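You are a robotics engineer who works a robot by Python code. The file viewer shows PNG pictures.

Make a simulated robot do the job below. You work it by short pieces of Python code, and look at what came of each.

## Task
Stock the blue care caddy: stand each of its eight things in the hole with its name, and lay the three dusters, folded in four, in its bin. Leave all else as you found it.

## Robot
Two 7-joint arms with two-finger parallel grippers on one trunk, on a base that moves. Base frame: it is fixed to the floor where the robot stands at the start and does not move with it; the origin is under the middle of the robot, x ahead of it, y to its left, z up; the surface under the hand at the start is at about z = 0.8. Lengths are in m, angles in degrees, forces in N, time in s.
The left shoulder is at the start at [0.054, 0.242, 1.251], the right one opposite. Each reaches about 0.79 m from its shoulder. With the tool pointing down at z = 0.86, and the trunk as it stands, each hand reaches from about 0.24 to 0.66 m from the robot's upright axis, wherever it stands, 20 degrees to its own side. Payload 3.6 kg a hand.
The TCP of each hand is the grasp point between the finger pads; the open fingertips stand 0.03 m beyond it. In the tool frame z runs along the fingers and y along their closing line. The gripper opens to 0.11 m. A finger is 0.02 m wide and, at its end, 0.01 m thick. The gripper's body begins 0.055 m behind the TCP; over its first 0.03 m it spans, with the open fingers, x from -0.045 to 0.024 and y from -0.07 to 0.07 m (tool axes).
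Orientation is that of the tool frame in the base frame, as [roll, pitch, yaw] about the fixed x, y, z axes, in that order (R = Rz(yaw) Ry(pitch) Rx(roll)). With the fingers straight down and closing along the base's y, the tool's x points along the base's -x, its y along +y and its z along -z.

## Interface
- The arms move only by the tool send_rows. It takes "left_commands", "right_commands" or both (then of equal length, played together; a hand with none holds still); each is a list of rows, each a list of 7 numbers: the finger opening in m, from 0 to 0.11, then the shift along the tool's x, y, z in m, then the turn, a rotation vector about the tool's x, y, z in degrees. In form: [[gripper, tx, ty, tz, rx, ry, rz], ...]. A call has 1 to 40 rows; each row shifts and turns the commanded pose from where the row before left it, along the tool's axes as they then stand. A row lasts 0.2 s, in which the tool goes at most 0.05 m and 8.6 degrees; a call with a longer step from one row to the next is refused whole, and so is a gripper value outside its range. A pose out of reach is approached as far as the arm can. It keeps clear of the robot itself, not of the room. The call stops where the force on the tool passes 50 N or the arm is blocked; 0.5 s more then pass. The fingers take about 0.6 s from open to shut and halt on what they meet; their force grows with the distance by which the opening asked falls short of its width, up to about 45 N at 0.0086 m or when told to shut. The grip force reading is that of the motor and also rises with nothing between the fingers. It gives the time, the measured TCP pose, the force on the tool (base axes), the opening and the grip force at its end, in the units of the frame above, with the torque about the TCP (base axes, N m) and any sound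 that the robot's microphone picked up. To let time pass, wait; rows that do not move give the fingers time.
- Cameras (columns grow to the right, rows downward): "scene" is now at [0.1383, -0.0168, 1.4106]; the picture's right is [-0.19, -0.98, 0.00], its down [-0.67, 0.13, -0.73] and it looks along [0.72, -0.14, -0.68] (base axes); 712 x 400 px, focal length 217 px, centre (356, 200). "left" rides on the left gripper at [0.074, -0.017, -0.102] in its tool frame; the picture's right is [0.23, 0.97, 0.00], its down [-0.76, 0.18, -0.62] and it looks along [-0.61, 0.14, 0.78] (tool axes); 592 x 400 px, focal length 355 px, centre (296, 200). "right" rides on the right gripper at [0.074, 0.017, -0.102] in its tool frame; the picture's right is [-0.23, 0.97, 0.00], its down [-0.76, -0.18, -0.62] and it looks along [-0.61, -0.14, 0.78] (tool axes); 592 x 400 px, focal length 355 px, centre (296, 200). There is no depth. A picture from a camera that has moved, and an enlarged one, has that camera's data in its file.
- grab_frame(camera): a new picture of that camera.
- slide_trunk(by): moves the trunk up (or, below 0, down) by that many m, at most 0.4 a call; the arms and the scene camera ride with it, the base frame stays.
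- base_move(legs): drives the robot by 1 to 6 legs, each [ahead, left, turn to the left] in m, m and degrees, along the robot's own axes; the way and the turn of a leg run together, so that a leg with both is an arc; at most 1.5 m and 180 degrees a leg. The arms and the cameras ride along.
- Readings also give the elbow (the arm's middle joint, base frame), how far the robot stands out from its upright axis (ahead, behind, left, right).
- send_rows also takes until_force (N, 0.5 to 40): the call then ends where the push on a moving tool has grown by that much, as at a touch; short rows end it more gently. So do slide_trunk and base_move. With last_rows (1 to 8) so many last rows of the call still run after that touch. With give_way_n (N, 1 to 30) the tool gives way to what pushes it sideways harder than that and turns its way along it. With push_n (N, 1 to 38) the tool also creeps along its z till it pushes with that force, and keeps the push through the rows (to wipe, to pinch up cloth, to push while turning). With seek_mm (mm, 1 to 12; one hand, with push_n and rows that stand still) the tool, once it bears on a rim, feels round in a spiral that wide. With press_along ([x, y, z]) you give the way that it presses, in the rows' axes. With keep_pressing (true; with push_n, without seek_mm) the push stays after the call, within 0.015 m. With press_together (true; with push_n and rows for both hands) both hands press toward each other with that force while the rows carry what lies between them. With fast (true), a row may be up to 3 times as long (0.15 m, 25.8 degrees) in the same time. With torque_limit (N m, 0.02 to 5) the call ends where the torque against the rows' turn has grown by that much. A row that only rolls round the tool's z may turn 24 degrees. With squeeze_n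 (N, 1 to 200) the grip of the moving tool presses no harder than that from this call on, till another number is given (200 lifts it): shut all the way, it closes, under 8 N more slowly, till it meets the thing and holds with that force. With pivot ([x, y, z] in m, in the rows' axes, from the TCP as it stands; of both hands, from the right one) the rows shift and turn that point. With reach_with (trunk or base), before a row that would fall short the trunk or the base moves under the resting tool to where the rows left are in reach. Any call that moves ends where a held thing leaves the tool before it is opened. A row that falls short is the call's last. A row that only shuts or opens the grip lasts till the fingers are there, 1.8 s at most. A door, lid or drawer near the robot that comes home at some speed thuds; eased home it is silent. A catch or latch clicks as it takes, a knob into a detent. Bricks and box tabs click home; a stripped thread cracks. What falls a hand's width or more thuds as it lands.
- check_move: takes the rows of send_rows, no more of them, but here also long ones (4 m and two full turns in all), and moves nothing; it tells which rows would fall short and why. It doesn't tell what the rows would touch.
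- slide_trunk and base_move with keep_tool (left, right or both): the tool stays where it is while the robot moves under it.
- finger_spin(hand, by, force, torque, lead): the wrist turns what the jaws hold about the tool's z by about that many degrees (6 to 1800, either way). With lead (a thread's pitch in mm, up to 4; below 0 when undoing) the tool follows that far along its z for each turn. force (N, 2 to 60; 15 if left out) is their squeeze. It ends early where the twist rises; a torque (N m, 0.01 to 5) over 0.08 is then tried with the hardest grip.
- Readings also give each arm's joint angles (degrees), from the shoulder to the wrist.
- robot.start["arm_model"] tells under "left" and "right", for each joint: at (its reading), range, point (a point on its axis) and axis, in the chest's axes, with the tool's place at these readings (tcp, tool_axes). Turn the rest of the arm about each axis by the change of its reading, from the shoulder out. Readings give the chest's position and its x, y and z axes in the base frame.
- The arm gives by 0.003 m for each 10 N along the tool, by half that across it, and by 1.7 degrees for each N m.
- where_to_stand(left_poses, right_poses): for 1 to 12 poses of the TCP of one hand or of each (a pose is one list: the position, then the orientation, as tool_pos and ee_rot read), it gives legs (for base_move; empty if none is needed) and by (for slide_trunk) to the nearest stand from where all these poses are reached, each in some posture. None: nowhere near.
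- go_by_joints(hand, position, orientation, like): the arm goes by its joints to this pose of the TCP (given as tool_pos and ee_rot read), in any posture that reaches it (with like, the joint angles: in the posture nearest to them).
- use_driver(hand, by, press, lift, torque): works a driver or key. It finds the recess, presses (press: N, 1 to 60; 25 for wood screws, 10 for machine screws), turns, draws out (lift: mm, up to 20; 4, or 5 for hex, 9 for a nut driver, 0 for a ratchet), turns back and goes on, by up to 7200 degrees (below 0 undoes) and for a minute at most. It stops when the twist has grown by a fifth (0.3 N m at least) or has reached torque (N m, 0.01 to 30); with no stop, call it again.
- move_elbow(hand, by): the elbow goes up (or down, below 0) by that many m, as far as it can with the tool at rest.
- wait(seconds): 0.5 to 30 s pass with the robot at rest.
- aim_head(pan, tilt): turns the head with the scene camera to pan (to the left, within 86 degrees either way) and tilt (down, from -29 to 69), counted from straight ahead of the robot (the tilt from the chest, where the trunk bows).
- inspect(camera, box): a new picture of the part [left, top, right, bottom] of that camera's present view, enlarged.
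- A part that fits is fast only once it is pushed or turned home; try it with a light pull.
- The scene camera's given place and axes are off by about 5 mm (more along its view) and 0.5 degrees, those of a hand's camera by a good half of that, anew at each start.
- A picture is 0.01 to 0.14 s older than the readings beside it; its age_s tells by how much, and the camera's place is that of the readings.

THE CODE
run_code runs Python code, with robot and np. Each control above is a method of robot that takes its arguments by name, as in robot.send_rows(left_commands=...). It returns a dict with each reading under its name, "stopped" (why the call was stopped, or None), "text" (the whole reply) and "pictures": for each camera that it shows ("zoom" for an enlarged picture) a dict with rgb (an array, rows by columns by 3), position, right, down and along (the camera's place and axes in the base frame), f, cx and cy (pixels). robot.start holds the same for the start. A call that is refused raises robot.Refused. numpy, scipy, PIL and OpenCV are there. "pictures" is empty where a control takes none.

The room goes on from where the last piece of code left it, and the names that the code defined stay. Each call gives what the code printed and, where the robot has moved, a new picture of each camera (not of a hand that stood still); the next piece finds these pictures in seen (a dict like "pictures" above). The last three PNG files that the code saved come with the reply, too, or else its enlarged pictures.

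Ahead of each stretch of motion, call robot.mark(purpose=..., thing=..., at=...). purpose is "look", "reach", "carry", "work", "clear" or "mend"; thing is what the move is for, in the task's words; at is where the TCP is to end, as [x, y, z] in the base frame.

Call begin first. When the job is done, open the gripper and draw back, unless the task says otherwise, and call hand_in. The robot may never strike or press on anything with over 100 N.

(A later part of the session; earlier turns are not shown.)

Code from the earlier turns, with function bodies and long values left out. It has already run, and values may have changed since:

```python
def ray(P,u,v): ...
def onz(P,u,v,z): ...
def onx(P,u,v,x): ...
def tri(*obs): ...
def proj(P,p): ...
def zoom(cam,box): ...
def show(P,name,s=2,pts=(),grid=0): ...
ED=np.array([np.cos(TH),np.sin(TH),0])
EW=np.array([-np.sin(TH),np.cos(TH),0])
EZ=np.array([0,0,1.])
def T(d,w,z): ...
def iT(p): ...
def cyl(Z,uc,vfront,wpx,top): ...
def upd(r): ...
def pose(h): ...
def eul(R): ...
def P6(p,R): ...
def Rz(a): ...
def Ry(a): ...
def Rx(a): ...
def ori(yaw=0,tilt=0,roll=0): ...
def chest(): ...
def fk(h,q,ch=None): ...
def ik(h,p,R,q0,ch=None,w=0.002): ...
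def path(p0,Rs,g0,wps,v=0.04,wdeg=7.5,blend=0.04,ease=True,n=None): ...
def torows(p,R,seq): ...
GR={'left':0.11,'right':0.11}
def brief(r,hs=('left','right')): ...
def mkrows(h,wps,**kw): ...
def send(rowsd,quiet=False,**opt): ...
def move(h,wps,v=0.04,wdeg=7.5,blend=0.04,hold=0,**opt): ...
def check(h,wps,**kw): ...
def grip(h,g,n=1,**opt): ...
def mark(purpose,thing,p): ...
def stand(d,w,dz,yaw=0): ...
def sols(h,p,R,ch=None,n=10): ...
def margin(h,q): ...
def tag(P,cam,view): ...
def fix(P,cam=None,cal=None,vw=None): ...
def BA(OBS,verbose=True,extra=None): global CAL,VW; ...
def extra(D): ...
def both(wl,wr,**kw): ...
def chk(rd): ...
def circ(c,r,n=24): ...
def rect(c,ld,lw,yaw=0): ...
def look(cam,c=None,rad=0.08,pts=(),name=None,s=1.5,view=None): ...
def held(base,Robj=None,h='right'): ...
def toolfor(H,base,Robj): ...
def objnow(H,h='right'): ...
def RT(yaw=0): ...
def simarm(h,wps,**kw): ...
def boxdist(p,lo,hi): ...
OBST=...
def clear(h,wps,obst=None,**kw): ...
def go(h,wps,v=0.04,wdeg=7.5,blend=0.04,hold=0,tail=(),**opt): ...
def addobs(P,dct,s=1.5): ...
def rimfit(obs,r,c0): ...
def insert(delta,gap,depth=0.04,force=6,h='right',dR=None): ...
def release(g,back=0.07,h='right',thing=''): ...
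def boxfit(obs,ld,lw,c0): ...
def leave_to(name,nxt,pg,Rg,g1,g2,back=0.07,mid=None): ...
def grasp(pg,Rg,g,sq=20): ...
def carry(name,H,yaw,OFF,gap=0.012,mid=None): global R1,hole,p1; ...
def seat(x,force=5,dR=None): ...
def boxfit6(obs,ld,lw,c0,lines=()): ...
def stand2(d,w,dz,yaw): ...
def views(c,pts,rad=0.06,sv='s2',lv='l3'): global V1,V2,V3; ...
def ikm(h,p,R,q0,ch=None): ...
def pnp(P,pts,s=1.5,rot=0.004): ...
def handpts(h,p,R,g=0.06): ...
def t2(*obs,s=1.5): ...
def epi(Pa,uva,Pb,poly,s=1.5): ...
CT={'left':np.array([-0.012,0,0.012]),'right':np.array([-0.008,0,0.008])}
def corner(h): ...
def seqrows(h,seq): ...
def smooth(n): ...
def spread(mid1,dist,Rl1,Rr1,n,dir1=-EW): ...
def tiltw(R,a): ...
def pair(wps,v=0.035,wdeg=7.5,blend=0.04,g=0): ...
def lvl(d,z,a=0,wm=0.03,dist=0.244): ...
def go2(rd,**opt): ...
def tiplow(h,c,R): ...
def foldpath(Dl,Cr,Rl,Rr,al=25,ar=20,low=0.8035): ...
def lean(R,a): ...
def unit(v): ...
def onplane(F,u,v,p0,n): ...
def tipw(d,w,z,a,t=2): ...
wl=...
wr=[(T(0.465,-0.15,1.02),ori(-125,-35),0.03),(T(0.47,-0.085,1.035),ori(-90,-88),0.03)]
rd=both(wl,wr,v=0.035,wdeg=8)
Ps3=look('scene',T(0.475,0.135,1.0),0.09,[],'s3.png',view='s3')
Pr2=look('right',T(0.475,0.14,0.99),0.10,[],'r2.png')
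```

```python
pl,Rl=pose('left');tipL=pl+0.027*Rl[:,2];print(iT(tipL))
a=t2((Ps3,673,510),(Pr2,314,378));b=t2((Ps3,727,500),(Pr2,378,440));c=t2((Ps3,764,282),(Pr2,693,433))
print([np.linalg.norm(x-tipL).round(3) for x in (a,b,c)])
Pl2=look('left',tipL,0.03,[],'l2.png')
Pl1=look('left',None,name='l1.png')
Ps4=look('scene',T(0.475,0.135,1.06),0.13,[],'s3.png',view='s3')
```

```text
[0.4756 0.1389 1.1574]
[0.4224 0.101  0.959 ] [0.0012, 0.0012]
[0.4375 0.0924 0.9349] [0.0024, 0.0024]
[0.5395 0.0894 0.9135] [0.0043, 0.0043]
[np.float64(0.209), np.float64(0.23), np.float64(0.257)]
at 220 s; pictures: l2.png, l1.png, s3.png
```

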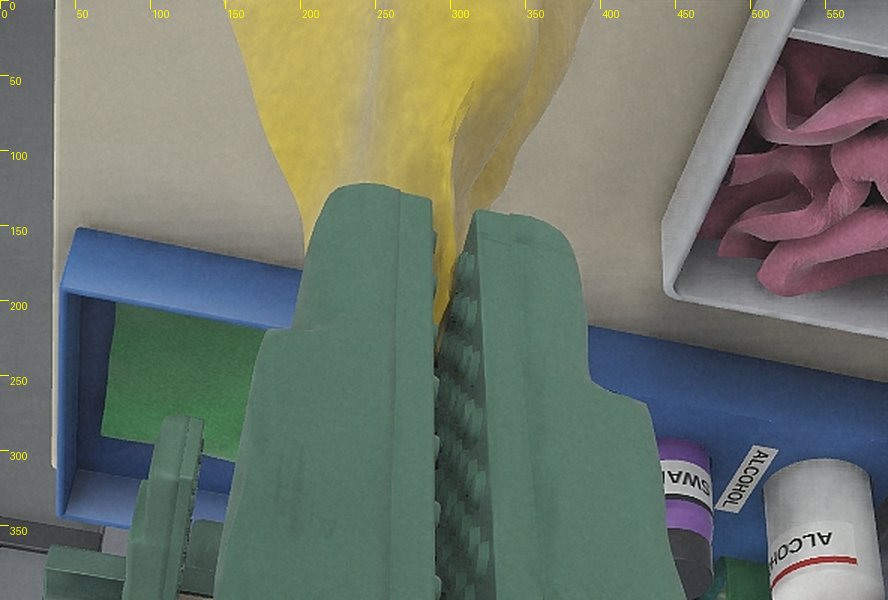

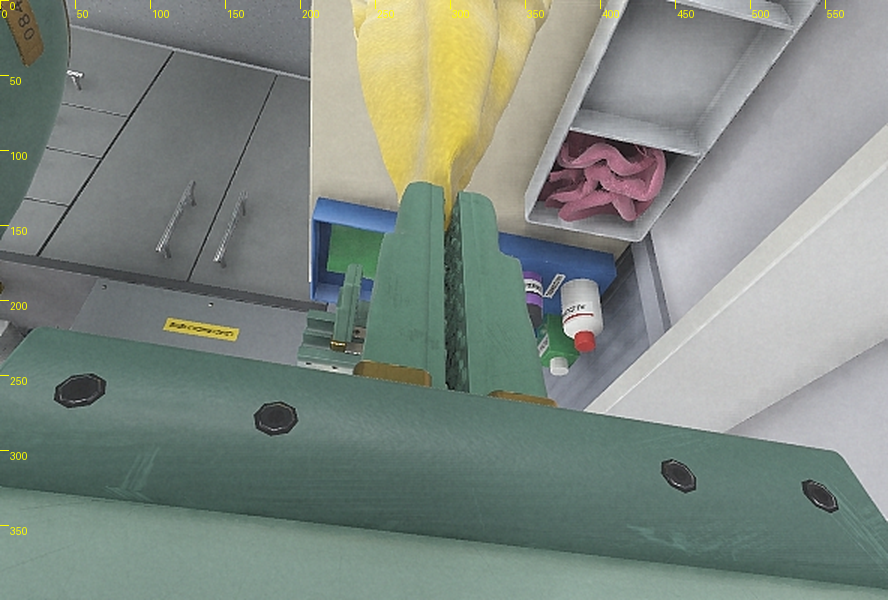

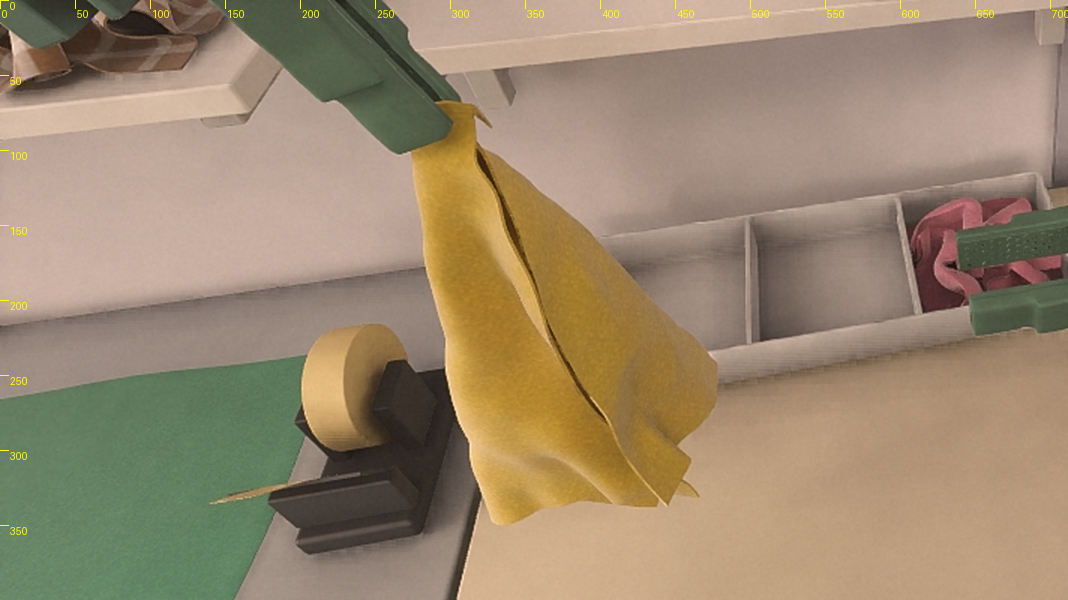

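```python
def safe(h,W,lim=0.012,skip=('tray','table'),**kw):
    out=simarm(h,W,**kw);res={}
    for i,(q,e,pts,a,B) in enumerate(out):
        S=handpts(h,a,B)+[(pts[5],0.05)]+[(pts[3]+(pts[5]-pts[3])*t,0.05) for t in(0,.25,.5,.75)]
        for k,(lo,hi) in OBST.items():
            m=min(boxdist(x,lo,hi)-r for x,r in S);res[k]=min(res.get(k,9),round(float(m),3))
    print(h,res,'q',out[-1][0].round())
    bad={k:v for k,v in res.items() if v<lim and k not in skip}
    if bad: raise Exception(bad)
W=[(T(0.437,0.02,0.945),ori(-90,-90),0.03)]
safe('right',W,skip=())
mark('reach','yellow duster',W[-1][0])
r=go('right',W,v=0.035)
Ps3=look('scene',T(0.44,0.10,0.95),0.05,[],'s3.png',view='s3')
Pr2=look('right',T(0.44,0.10,0.95),0.06,[],'r2.png')
```

```text
right {'shelf': 0.136, 'tshelf': 0.304, 'wall': 0.239, 'tray': 0.133, 'items': 0.147, 'front': 0.108, 'table': 0.097, 'brush': 0.104} q [  51.   38.  -78.  103.  -29.   32. -119.]
t 221.4 stopped None
right T [0.4369 0.0201 0.9451] rot [-141.3, -89.7, 44.4] F [0.2, -0.1, 0.1] w 0.0304 gf 0.1 q [46.4, 37.3, -72.4, 103.0, -39.0, 33.8, -111.8] el [ 0.2821 -0.4098  0.999 ]
["right joints allow a turn about the tool's z of: [360.0, -70.0]"]
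at 221 s; pictures: scene, right, s3.png, r2.png
```

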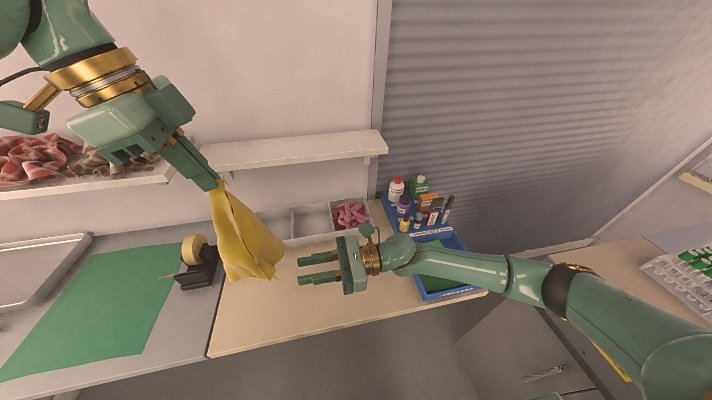

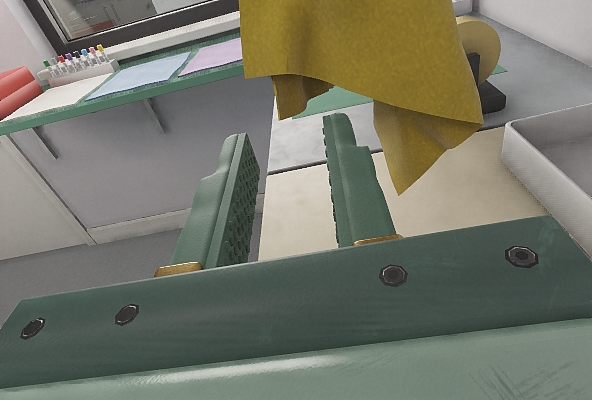

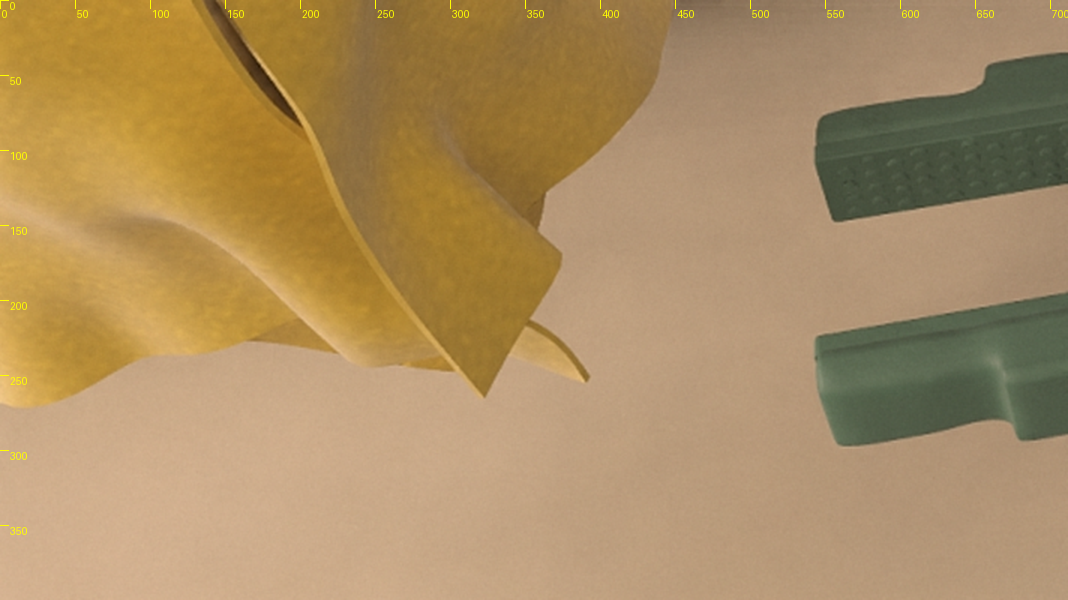

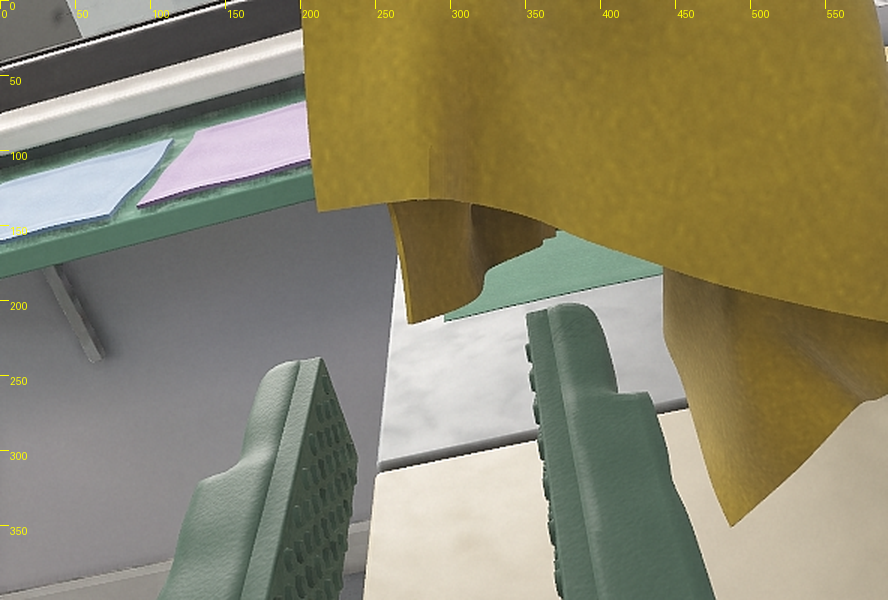

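```python
b=t2((Ps3,588,380),(Pr2,409,323));a=t2((Ps3,485,398),(Pr2,318,211))
eA=epi(Pr2,(391,205),Ps3,[(588,380),(510,355),(400,250)])
eB=epi(Pr2,(478,297),Ps3,[(588,380),(565,345),(530,320),(480,300)])
eB2=epi(Ps3,(532,322),Pr2,[(409,323),(478,297),(486,272),(555,240)])
a2=epi(Ps3,(560,260),Pr2,[(318,211),(430,199),(500,205),(560,225)])
for x in (eA,eB,eB2):print((iT(x)-iT(b)).round(4))
n=np.cross(eA-b,eB-b);n/=np.linalg.norm(n);print('normal',n@ED,n@EW,n@EZ)
```

```text
[0.43   0.0937 0.9398] [0.0003, 0.0003]
[0.4171 0.1031 0.9628] [0.0003, 0.0003]
[0.4313 0.1059 0.9598] 0.0001 [480. 326.]
[0.4442 0.1048 0.9373] 0.0 [528. 319.]
[0.4436 0.1041 0.9374] 0.0001 [476. 298.]
[0.4379 0.0927 0.964 ] 0.0001 [415. 201.]
[0.0013 0.0122 0.02  ]
[ 0.0142  0.0111 -0.0025]
[ 0.0136  0.0104 -0.0024]
normal -0.6092616336409012 0.6949944953758803 -0.3818152867165558
at 221 s; pictures: none, as the robot has not moved
```

```python
Rg=ori(-118,-90)
y0=np.cross(Rg[:,2],EZ);print(y0@ED,y0@EW)
pg=b+0.0062*EZ-0.008*Rg[:,2]+0.004*y0
W=[(pg-0.04*Rg[:,2],ori(-112,-90),0.032),(pg,Rg,0.032)]
safe('right',W,skip=())
mark('reach','yellow duster',pg)
r=go('right',W,v=0.022,wdeg=7,blend=0.02)
Ps3=look('scene',T(0.44,0.10,0.95),0.05,[],'s3.png',view='s3')
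Pr2=look('right',T(0.44,0.10,0.95),0.04,[],'r2.png')
```

```text
0.8829475928589268 -0.4694715627858908
right {'shelf': 0.194, 'tshelf': 0.265, 'wall': 0.277, 'tray': 0.141, 'items': 0.18, 'front': 0.13, 'table': 0.098, 'brush': 0.168} q [  35.   27.  -74.  114.  -33.  -17. -105.]
t 223.0 stopped None
right T [0.4297 0.0849 0.9466] rot [-37.8, -89.7, -87.3] F [0.1, 0.5, 0.2] w 0.0304 gf 0.0 q [34.4, 26.7, -72.7, 113.9, -31.3, -15.9, -107.7] el [ 0.2485 -0.3574  0.9429]
["right joints allow a turn about the tool's z of: [290.0, -160.0]"]
at 223 s; pictures: scene, right, s3.png, r2.png
```

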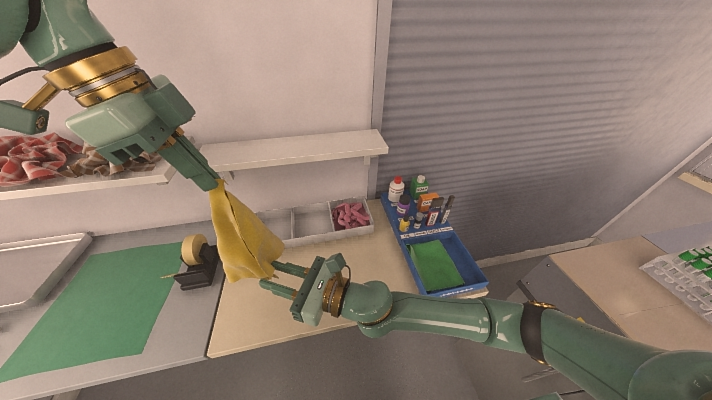

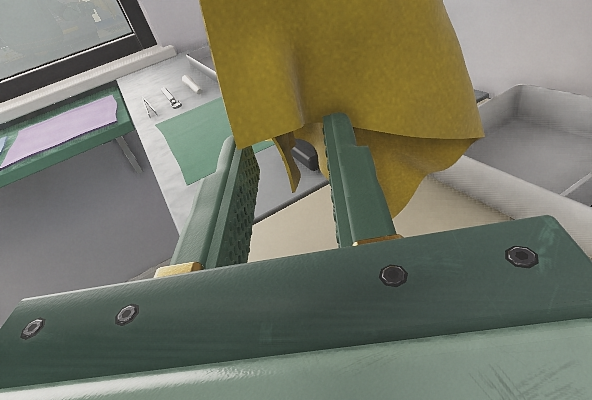

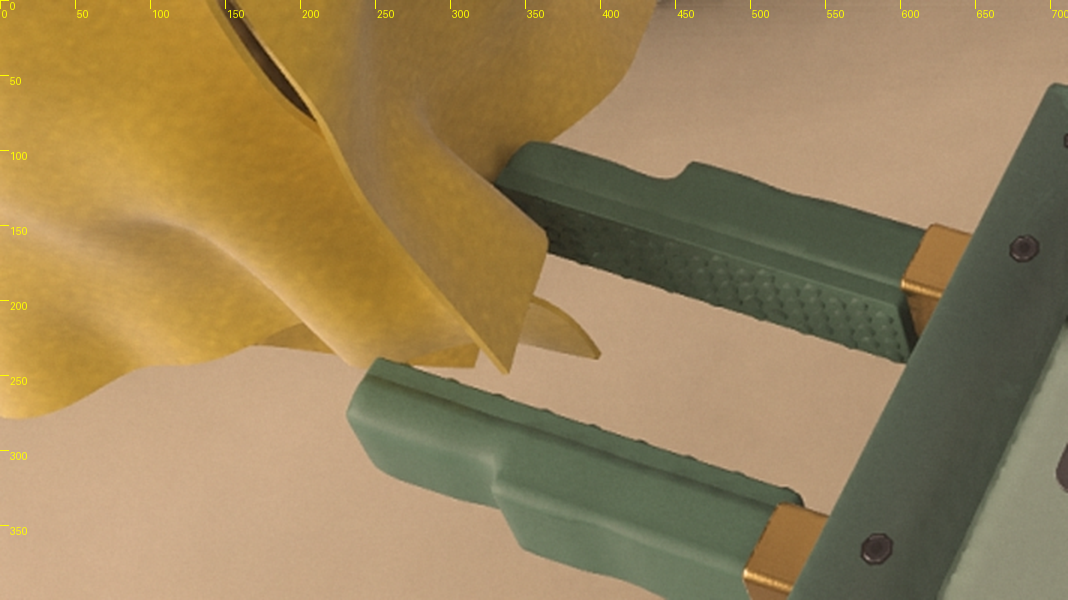

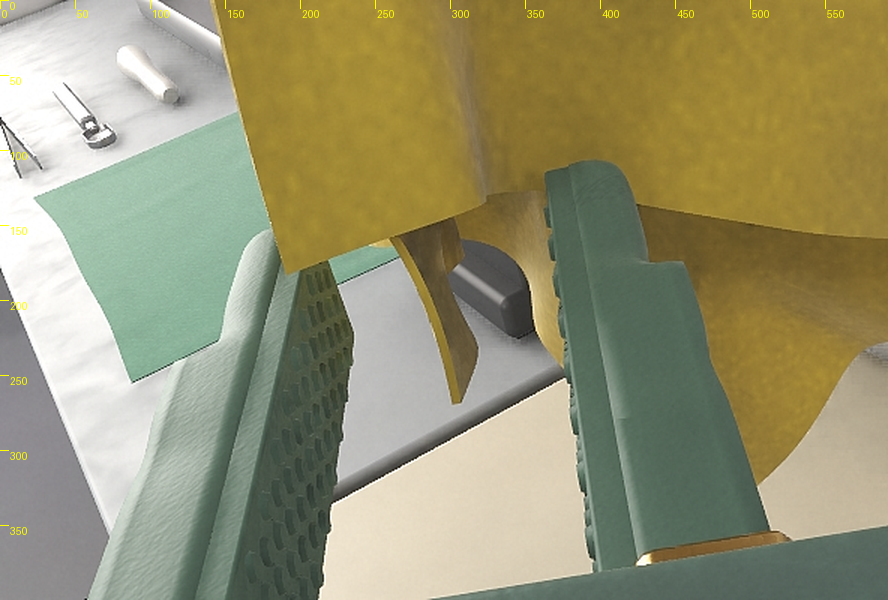

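```python
mark('reach','yellow duster',pg-0.002*EZ)
r=send({'right':[[0.02,-0.0022,0,0,0,0,0],[0,0,0,0,0,0,0]]},squeeze_n=200)
Ps3=look('scene',T(0.44,0.10,0.95),0.05,[],'s3.png',view='s3')
Pr2=look('right',T(0.44,0.10,0.95),0.04,[],'r2.png')
print(CT)
```

```text
t 224.3 stopped None
right T [0.4297 0.0846 0.944 ] rot [-49.0, -89.7, -76.0] F [0.4, 0.4, 0.2] w 0.002 gf 45.0 q [34.0, 26.7, -72.5, 113.5, -31.9, -15.4, -107.7] el [ 0.2474 -0.3576  0.942 ]
["right joints allow a turn about the tool's z of: [300.0, -160.0]"]
{'left': array([-0.012,  0.   ,  0.012]), 'right': array([-0.008,  0.   ,  0.008])}
at 225 s; pictures: scene, right, s3.png, r2.png
```

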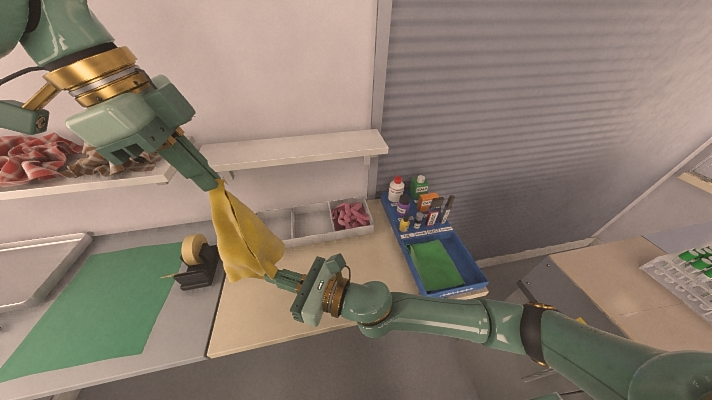

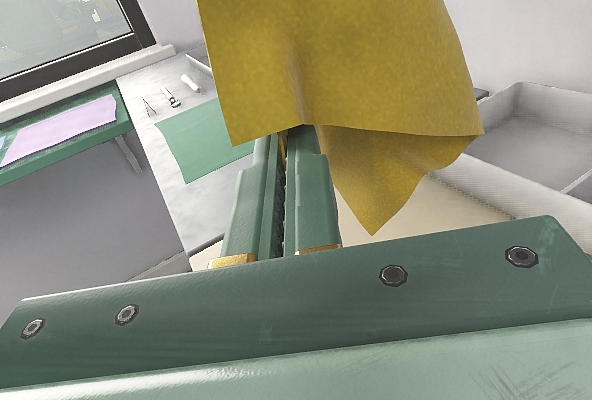

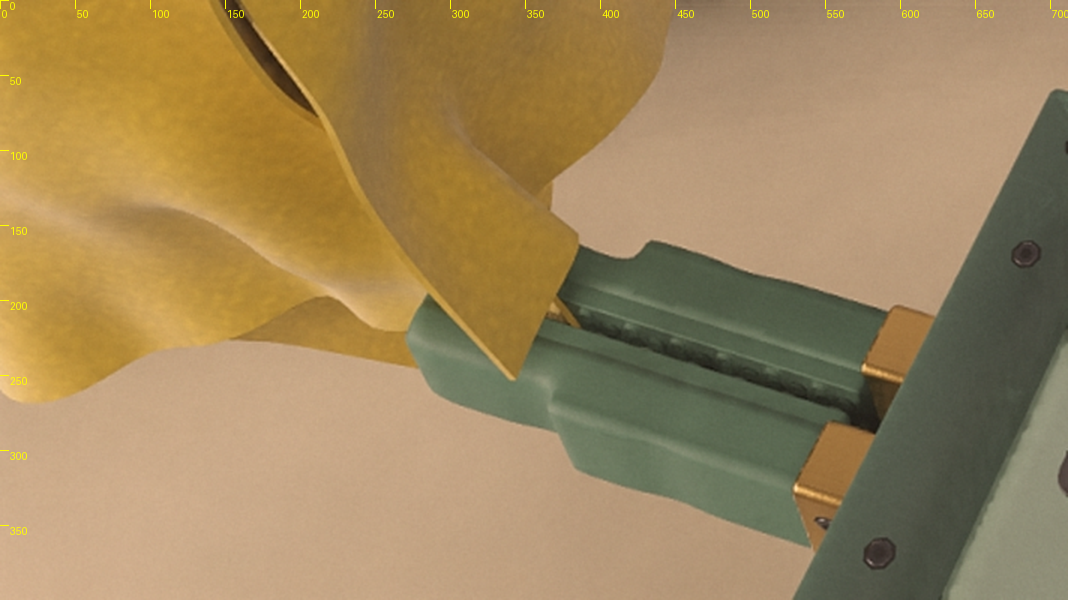

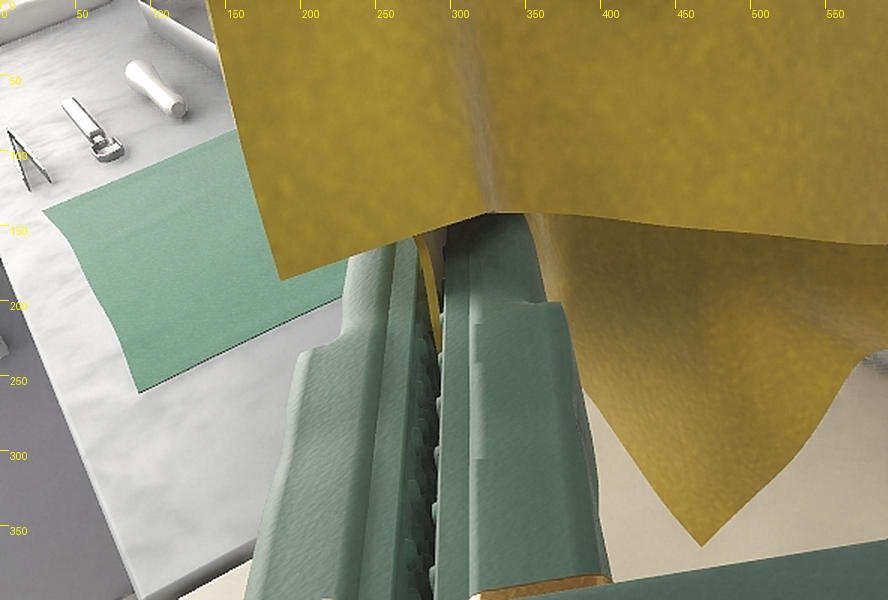

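```python
GR['right']=0;GR['left']=0
CT={'left':np.array([-0.005,0,0.027]),'right':np.array([-0.005,0,0.008])}
print(np.linalg.norm(corner('left')-corner('right')))
Rl1=ori(-90,42);Rr1=ori(-90,-12)
rd=spread(T(0.42,0.03,1.085),0.229,Rl1,Rr1,13)
mark('work','yellow duster',T(0.42,-0.085,1.093))
r=go2(rd)
Ps=look('scene',T(0.42,0.03,1.0),0.19,[corner('left'),corner('right')],'s1.png',view='s3')
Ps2=look('scene',corner('left'),0.05,[corner('left')],'s2.png',view='s3')
Pl=look('left',None,name='l1.png')
```

```text
0.22770761439623058
t 229.1 stopped None
left T [0.4191 0.165  1.1018] rot [-179.7, 42.4, 83.6] F [-0.8, -3.7, -0.1] w 0.0026 gf 44.9 q [70.7, 64.9, -49.4, 128.7, 136.4, -85.4, -4.3] el [0.258  0.5143 1.1471]
right T [ 0.4185 -0.0806  1.0946] rot [179.9, -12.0, 82.8] F [0.5, 4.1, 0.1] w 0.002 gf 45.1 q [110.9, 36.6, -88.1, 122.6, 134.0, -96.5, -154.3] el [ 0.371  -0.405   1.2609]
["left joints allow a turn about the tool's z of: [220.0, -190.0]", "right joints allow a turn about the tool's z of: [360.0, -60.0]"]
at 231 s; pictures: scene, right, left, s1.png, s2.png, l1.png
```

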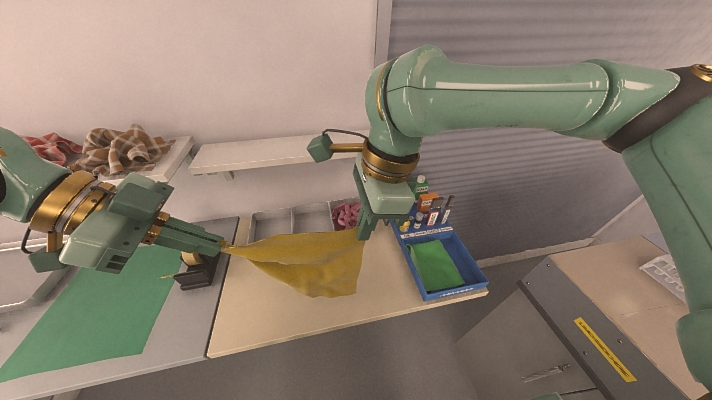

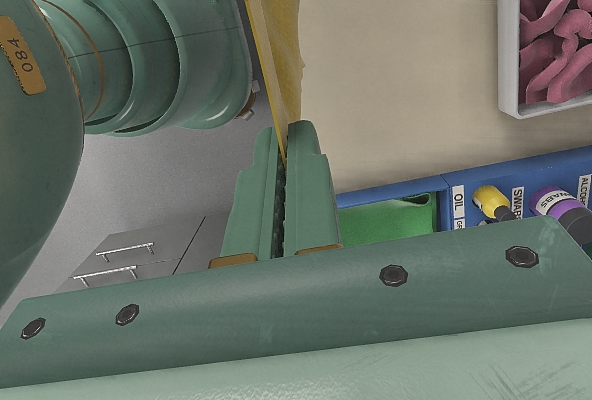

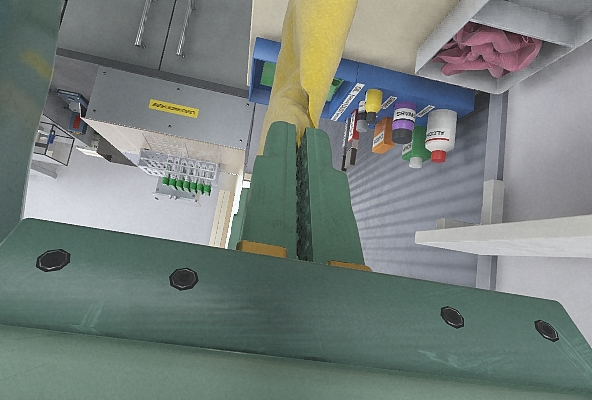

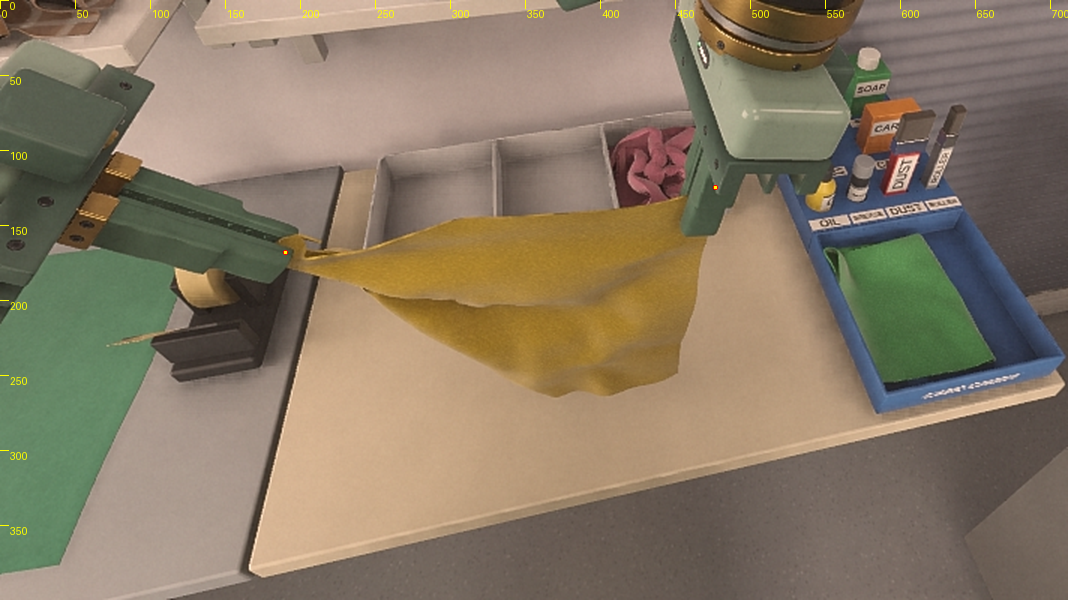

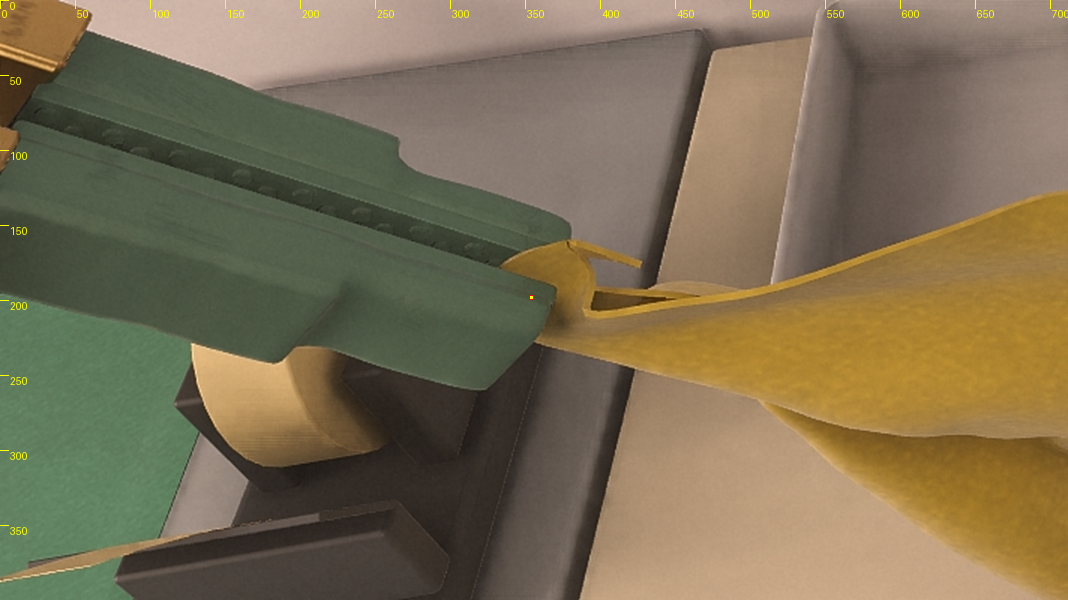

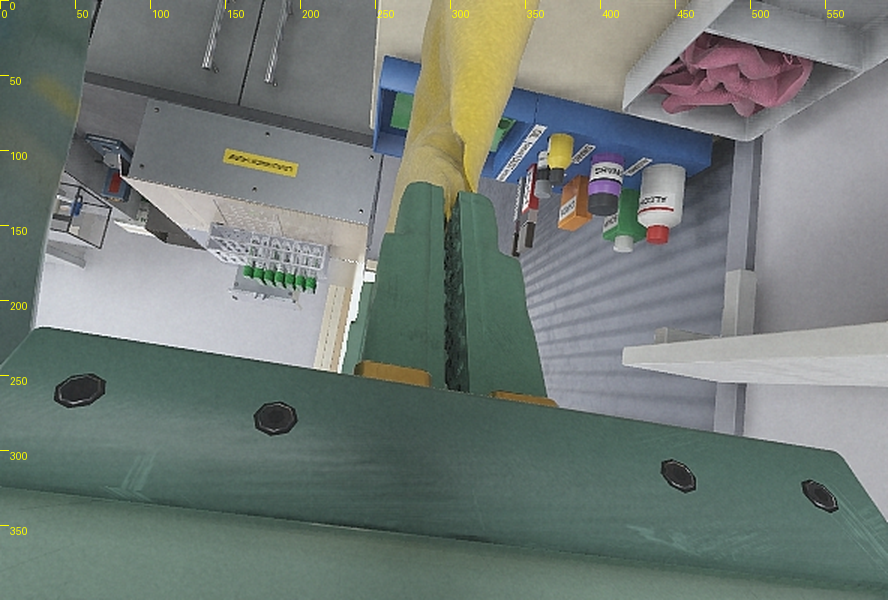

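```python
Rr2=ori(-90,0);Rl2=ori(-90,75)
mid=(T(0.455,-0.04,1.19)+T(0.455,0.051,0.995))/2
u=T(0.455,-0.04,1.19)-T(0.455,0.051,0.995);dist=np.linalg.norm(u)
rd=spread(mid,dist,Rl2,Rr2,7,dir1=u/dist)
pl_end=T(0.455,0.051,0.995)-Rl2@CT['left']
back=torows(pl_end,Rl2,[(pl_end,Rl2,0.02),(pl_end,Rl2,0.034),(T(0.455,0.10,0.995),ori(-90,80),0.034),(T(0.455,0.135,0.98),ori(-90,86),0.034),(T(0.455,0.15,0.972),ori(-90,88),0.034)])
rd['left']+=back
rd['right']+=[[0,0,0,0,0,0,0] for _ in back]
chk(rd)
safe('left',[(pl_end,Rl2,0),(T(0.455,0.15,0.972),ori(-90,88),0.034)],skip=())
```

```text
every row is in reach
left {'shelf': 0.147, 'tshelf': 0.11, 'wall': 0.25, 'tray': 0.147, 'items': 0.349, 'front': 0.332, 'table': 0.074, 'brush': 0.398} q [ 22.  48. -29. 103. 155. -71. -68.]
at 231 s; pictures: scene
```

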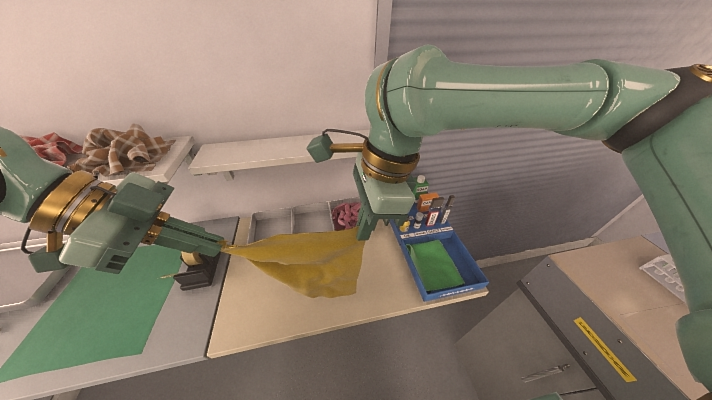

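```python
rd=spread(mid,dist,Rl2,Rr2,7,dir1=u/dist)
back=torows(pl_end,Rl2,[(pl_end,Rl2,0.02),(pl_end,Rl2,0.034),(T(0.455,0.098,0.99),ori(-90,81),0.034),(T(0.455,0.118,0.975),ori(-90,87),0.034)])
rd['left']+=back
rd['right']+=[[0,0,0,0,0,0,0] for _ in back]
mark('mend','yellow duster',T(0.455,0.118,0.975))
r=go2(rd)
upd(robot.wait(seconds=0.8))
Ps=look('scene',T(0.45,0.0,1.0),0.19,[],'s1.png',view='s3')
Pl=look('left',None,name='l1.png')
```

```text
t 233.5 stopped None
left T [0.4565 0.1208 0.9749] rot [-179.9, 86.4, 82.7] F [-0.2, -0.2, -0.2] w 0.0337 gf 0.1 q [25.6, 46.2, -33.8, 105.3, 149.7, -66.0, -66.0] el [0.2068 0.4557 0.9922]
right T [ 0.4554 -0.0357  1.1975] rot [179.8, -0.3, 83.3] F [0.2, 0.0, 0.0] w 0.002 gf 44.9 q [128.1, 18.3, -92.2, 97.0, 157.4, -114.5, -153.5] el [ 0.3739 -0.3129  1.3539]
["left joints allow a turn about the tool's z of: [170.0, -250.0]", "right joints allow a turn about the tool's z of: [340.0, -40.0]"]
at 235 s; pictures: scene, right, left, s1.png, l1.png
```

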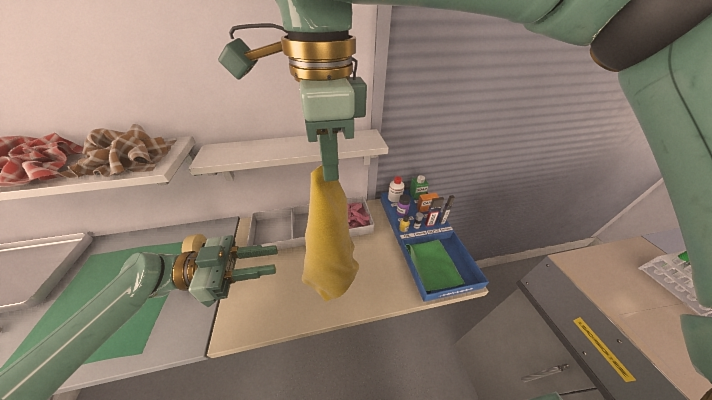

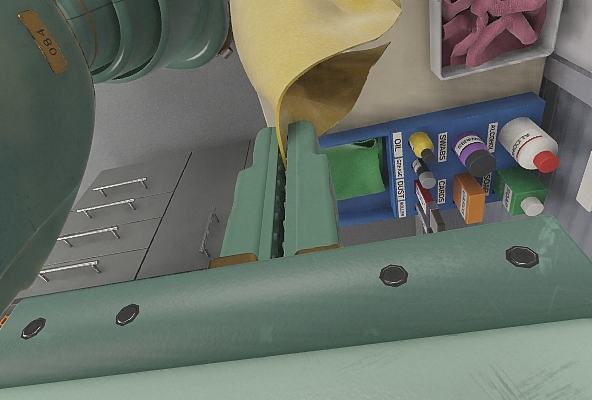

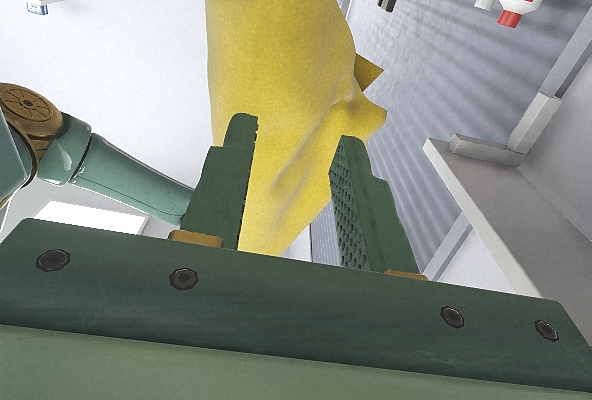

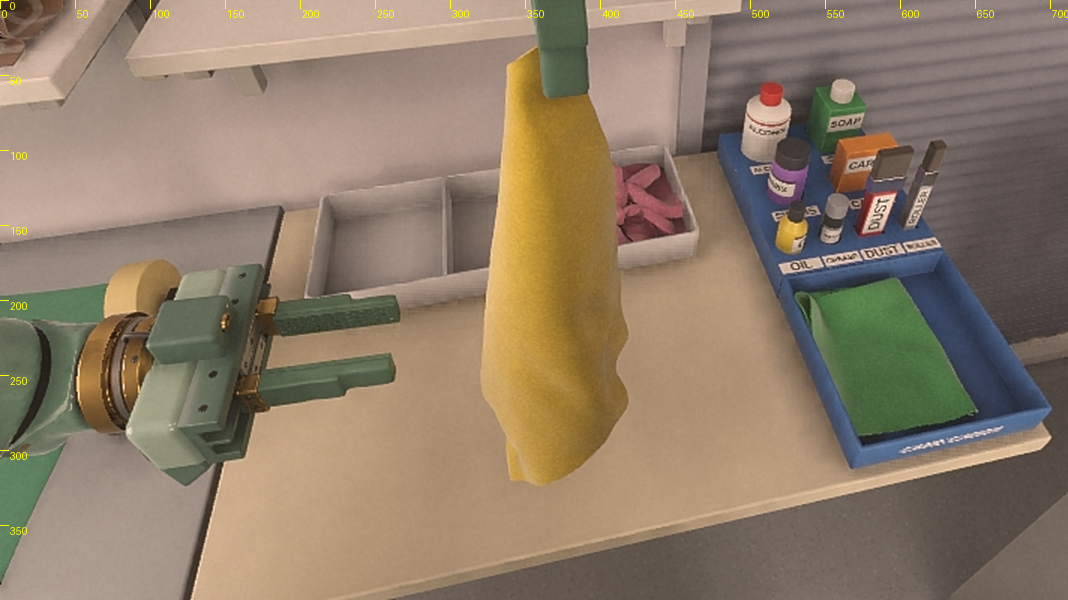

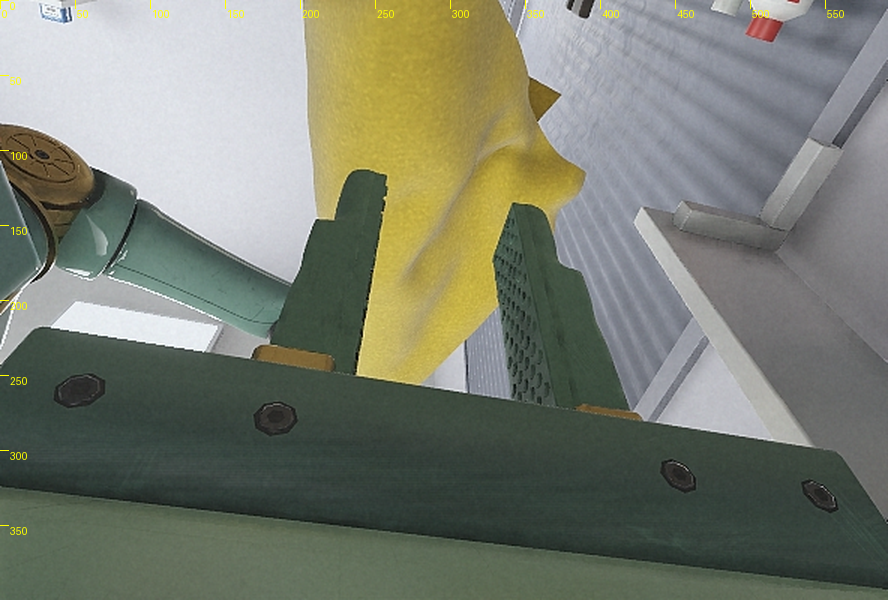

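```python
Pr=look('right',None,name='r1.png')
Pr2=look('right',T(0.52,-0.01,0.97),0.07,[],'r2.png')
Pl2=look('left',T(0.52,-0.01,0.97),0.07,[],'l2.png')
```

```text
at 238 s; pictures: r1.png, r2.png, l2.png
```

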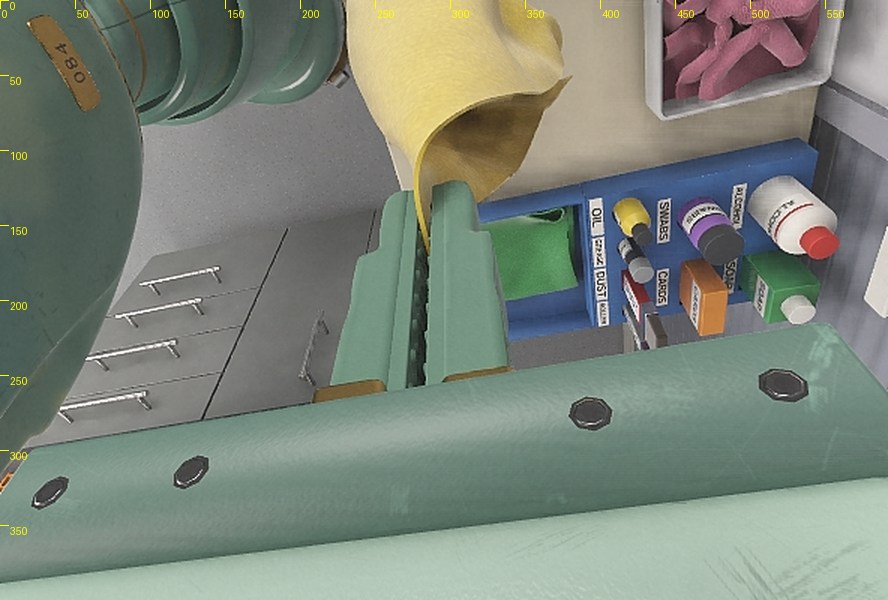

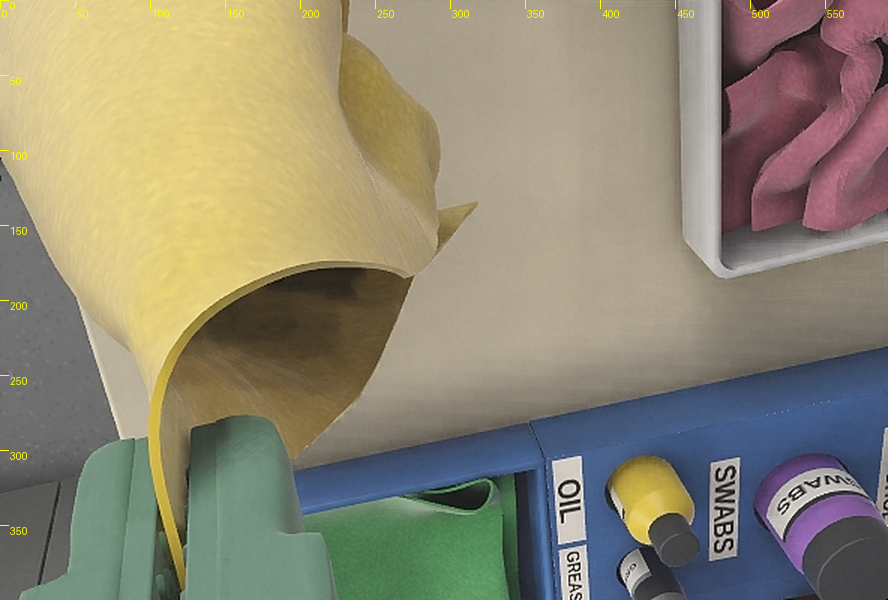

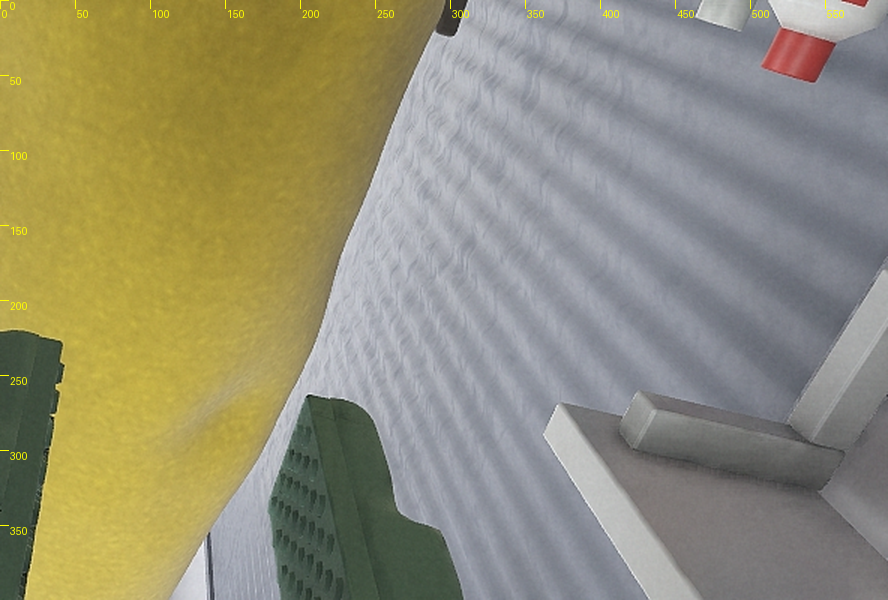

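```python
Pr=look('right',None,name='r1.png')
Pl=look('left',None,name='l1.png')
Ps=look('scene',T(0.45,-0.02,1.0),0.15,[],'s1.png',view='s3')
```

```text
at 241 s; pictures: r1.png, l1.png, s1.png
```

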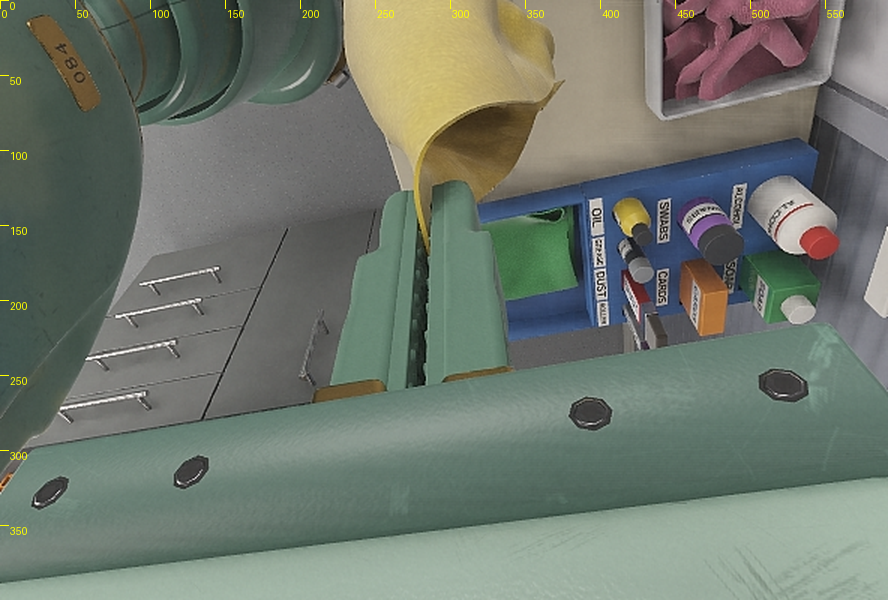

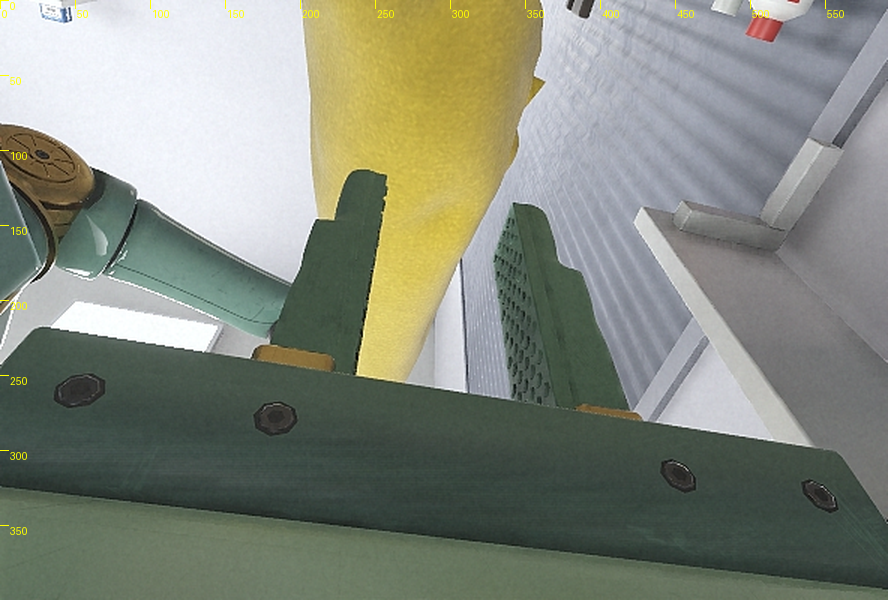

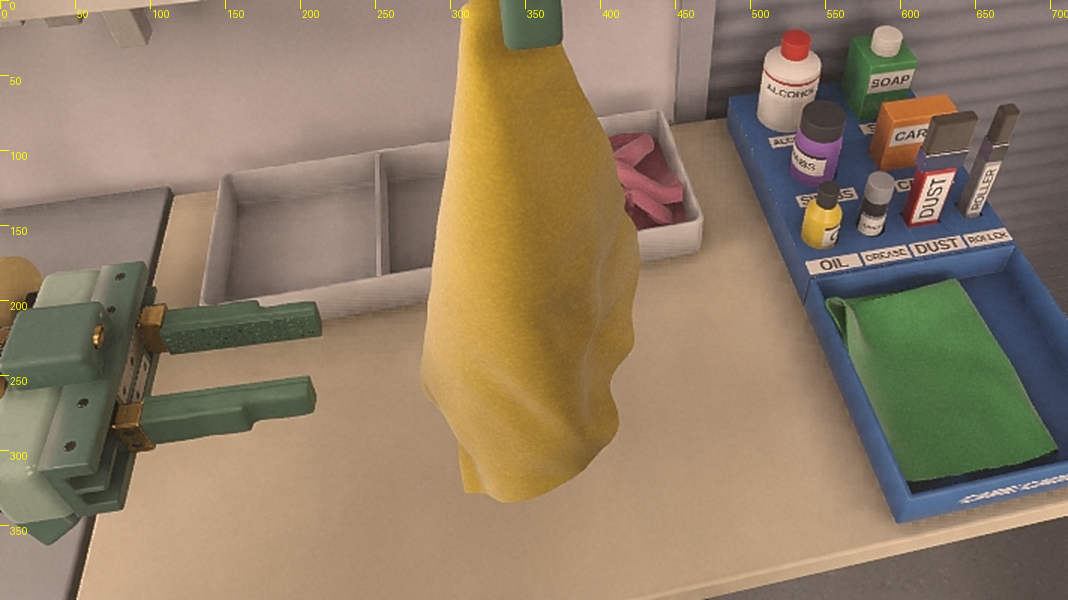

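```python
c2=t2((Pr,564,81),(Pl,545,82))
print([ (j['range']) for j in robot.start['arm_model']['right']['joints']] if 'joints' in robot.start['arm_model']['right'] else robot.start['arm_model']['right'].keys())
p,R=pose('right')
for a in (30,45,60,75):
  for tl in (0,-15,-30):
    Rn=Rz(a)@ori(-90,tl)
    W=[(T(0.44,-0.045,1.19),Rn,0)]
    t=robot.check_move(right_commands=mkrows('right',W))['text'];print(a,tl,t[:60],simarm('right',W)[-1][0].round())
```

```text
[ 0.5186 -0.072   0.9613] [0.0096, 0.0096]
dict_keys(['at', 'range', 'point', 'axis', 'slides', 'tcp', 'tool_axes'])
30 0 every row is in reach [ 113.   19.  -74.  102.  160. -136. -161.]
30 -15 every row is in reach [ 100.   21.  -61.  102.  160. -136. -162.]
30 -30 every row is in reach [  88.   21.  -47.  102.  160. -135. -162.]
45 0 every row is in reach [ 109.   17.  -69.  102.  164. -144. -168.]
45 -15 every row is in reach [ 100.   19.  -60.  100.  164. -141. -172.]
45 -30 right hand would fall short: row 8 (row 8: joint 5, 7 at its [  88.   19.  -48.   99.  164. -139. -172.]
60 0 right hand would fall short: row 8 (row 8: joint 5, 7 at its [ 103.   16.  -63.  105.  164. -153. -172.]
60 -15 right hand would fall short: row 7, 8, 9 (row 7: joint 5, 7  [  94.   16.  -54.  104.  164. -150. -172.]
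60 -30 right hand would fall short: row 7, 8, 9 (row 7: joint 5, 7  [  85.   15.  -45.  102.  164. -146. -172.]
75 0 right hand would fall short: row 8, 9, 10 (row 8: joint 5, 7 [  97.   14.  -58.  110.  164. -161. -172.]
75 -15 right hand would fall short: row 7, 8, 9, 10, 11 (row 7: joi [  90.   13.  -51.  107.  164. -157. -172.]
75 -30 right hand would fall short: row 6, 7, 8, 9, 10, 11 (row 6:  [  83.   12.  -44.  104.  164. -152. -172.]
at 244 s; pictures: scene
```

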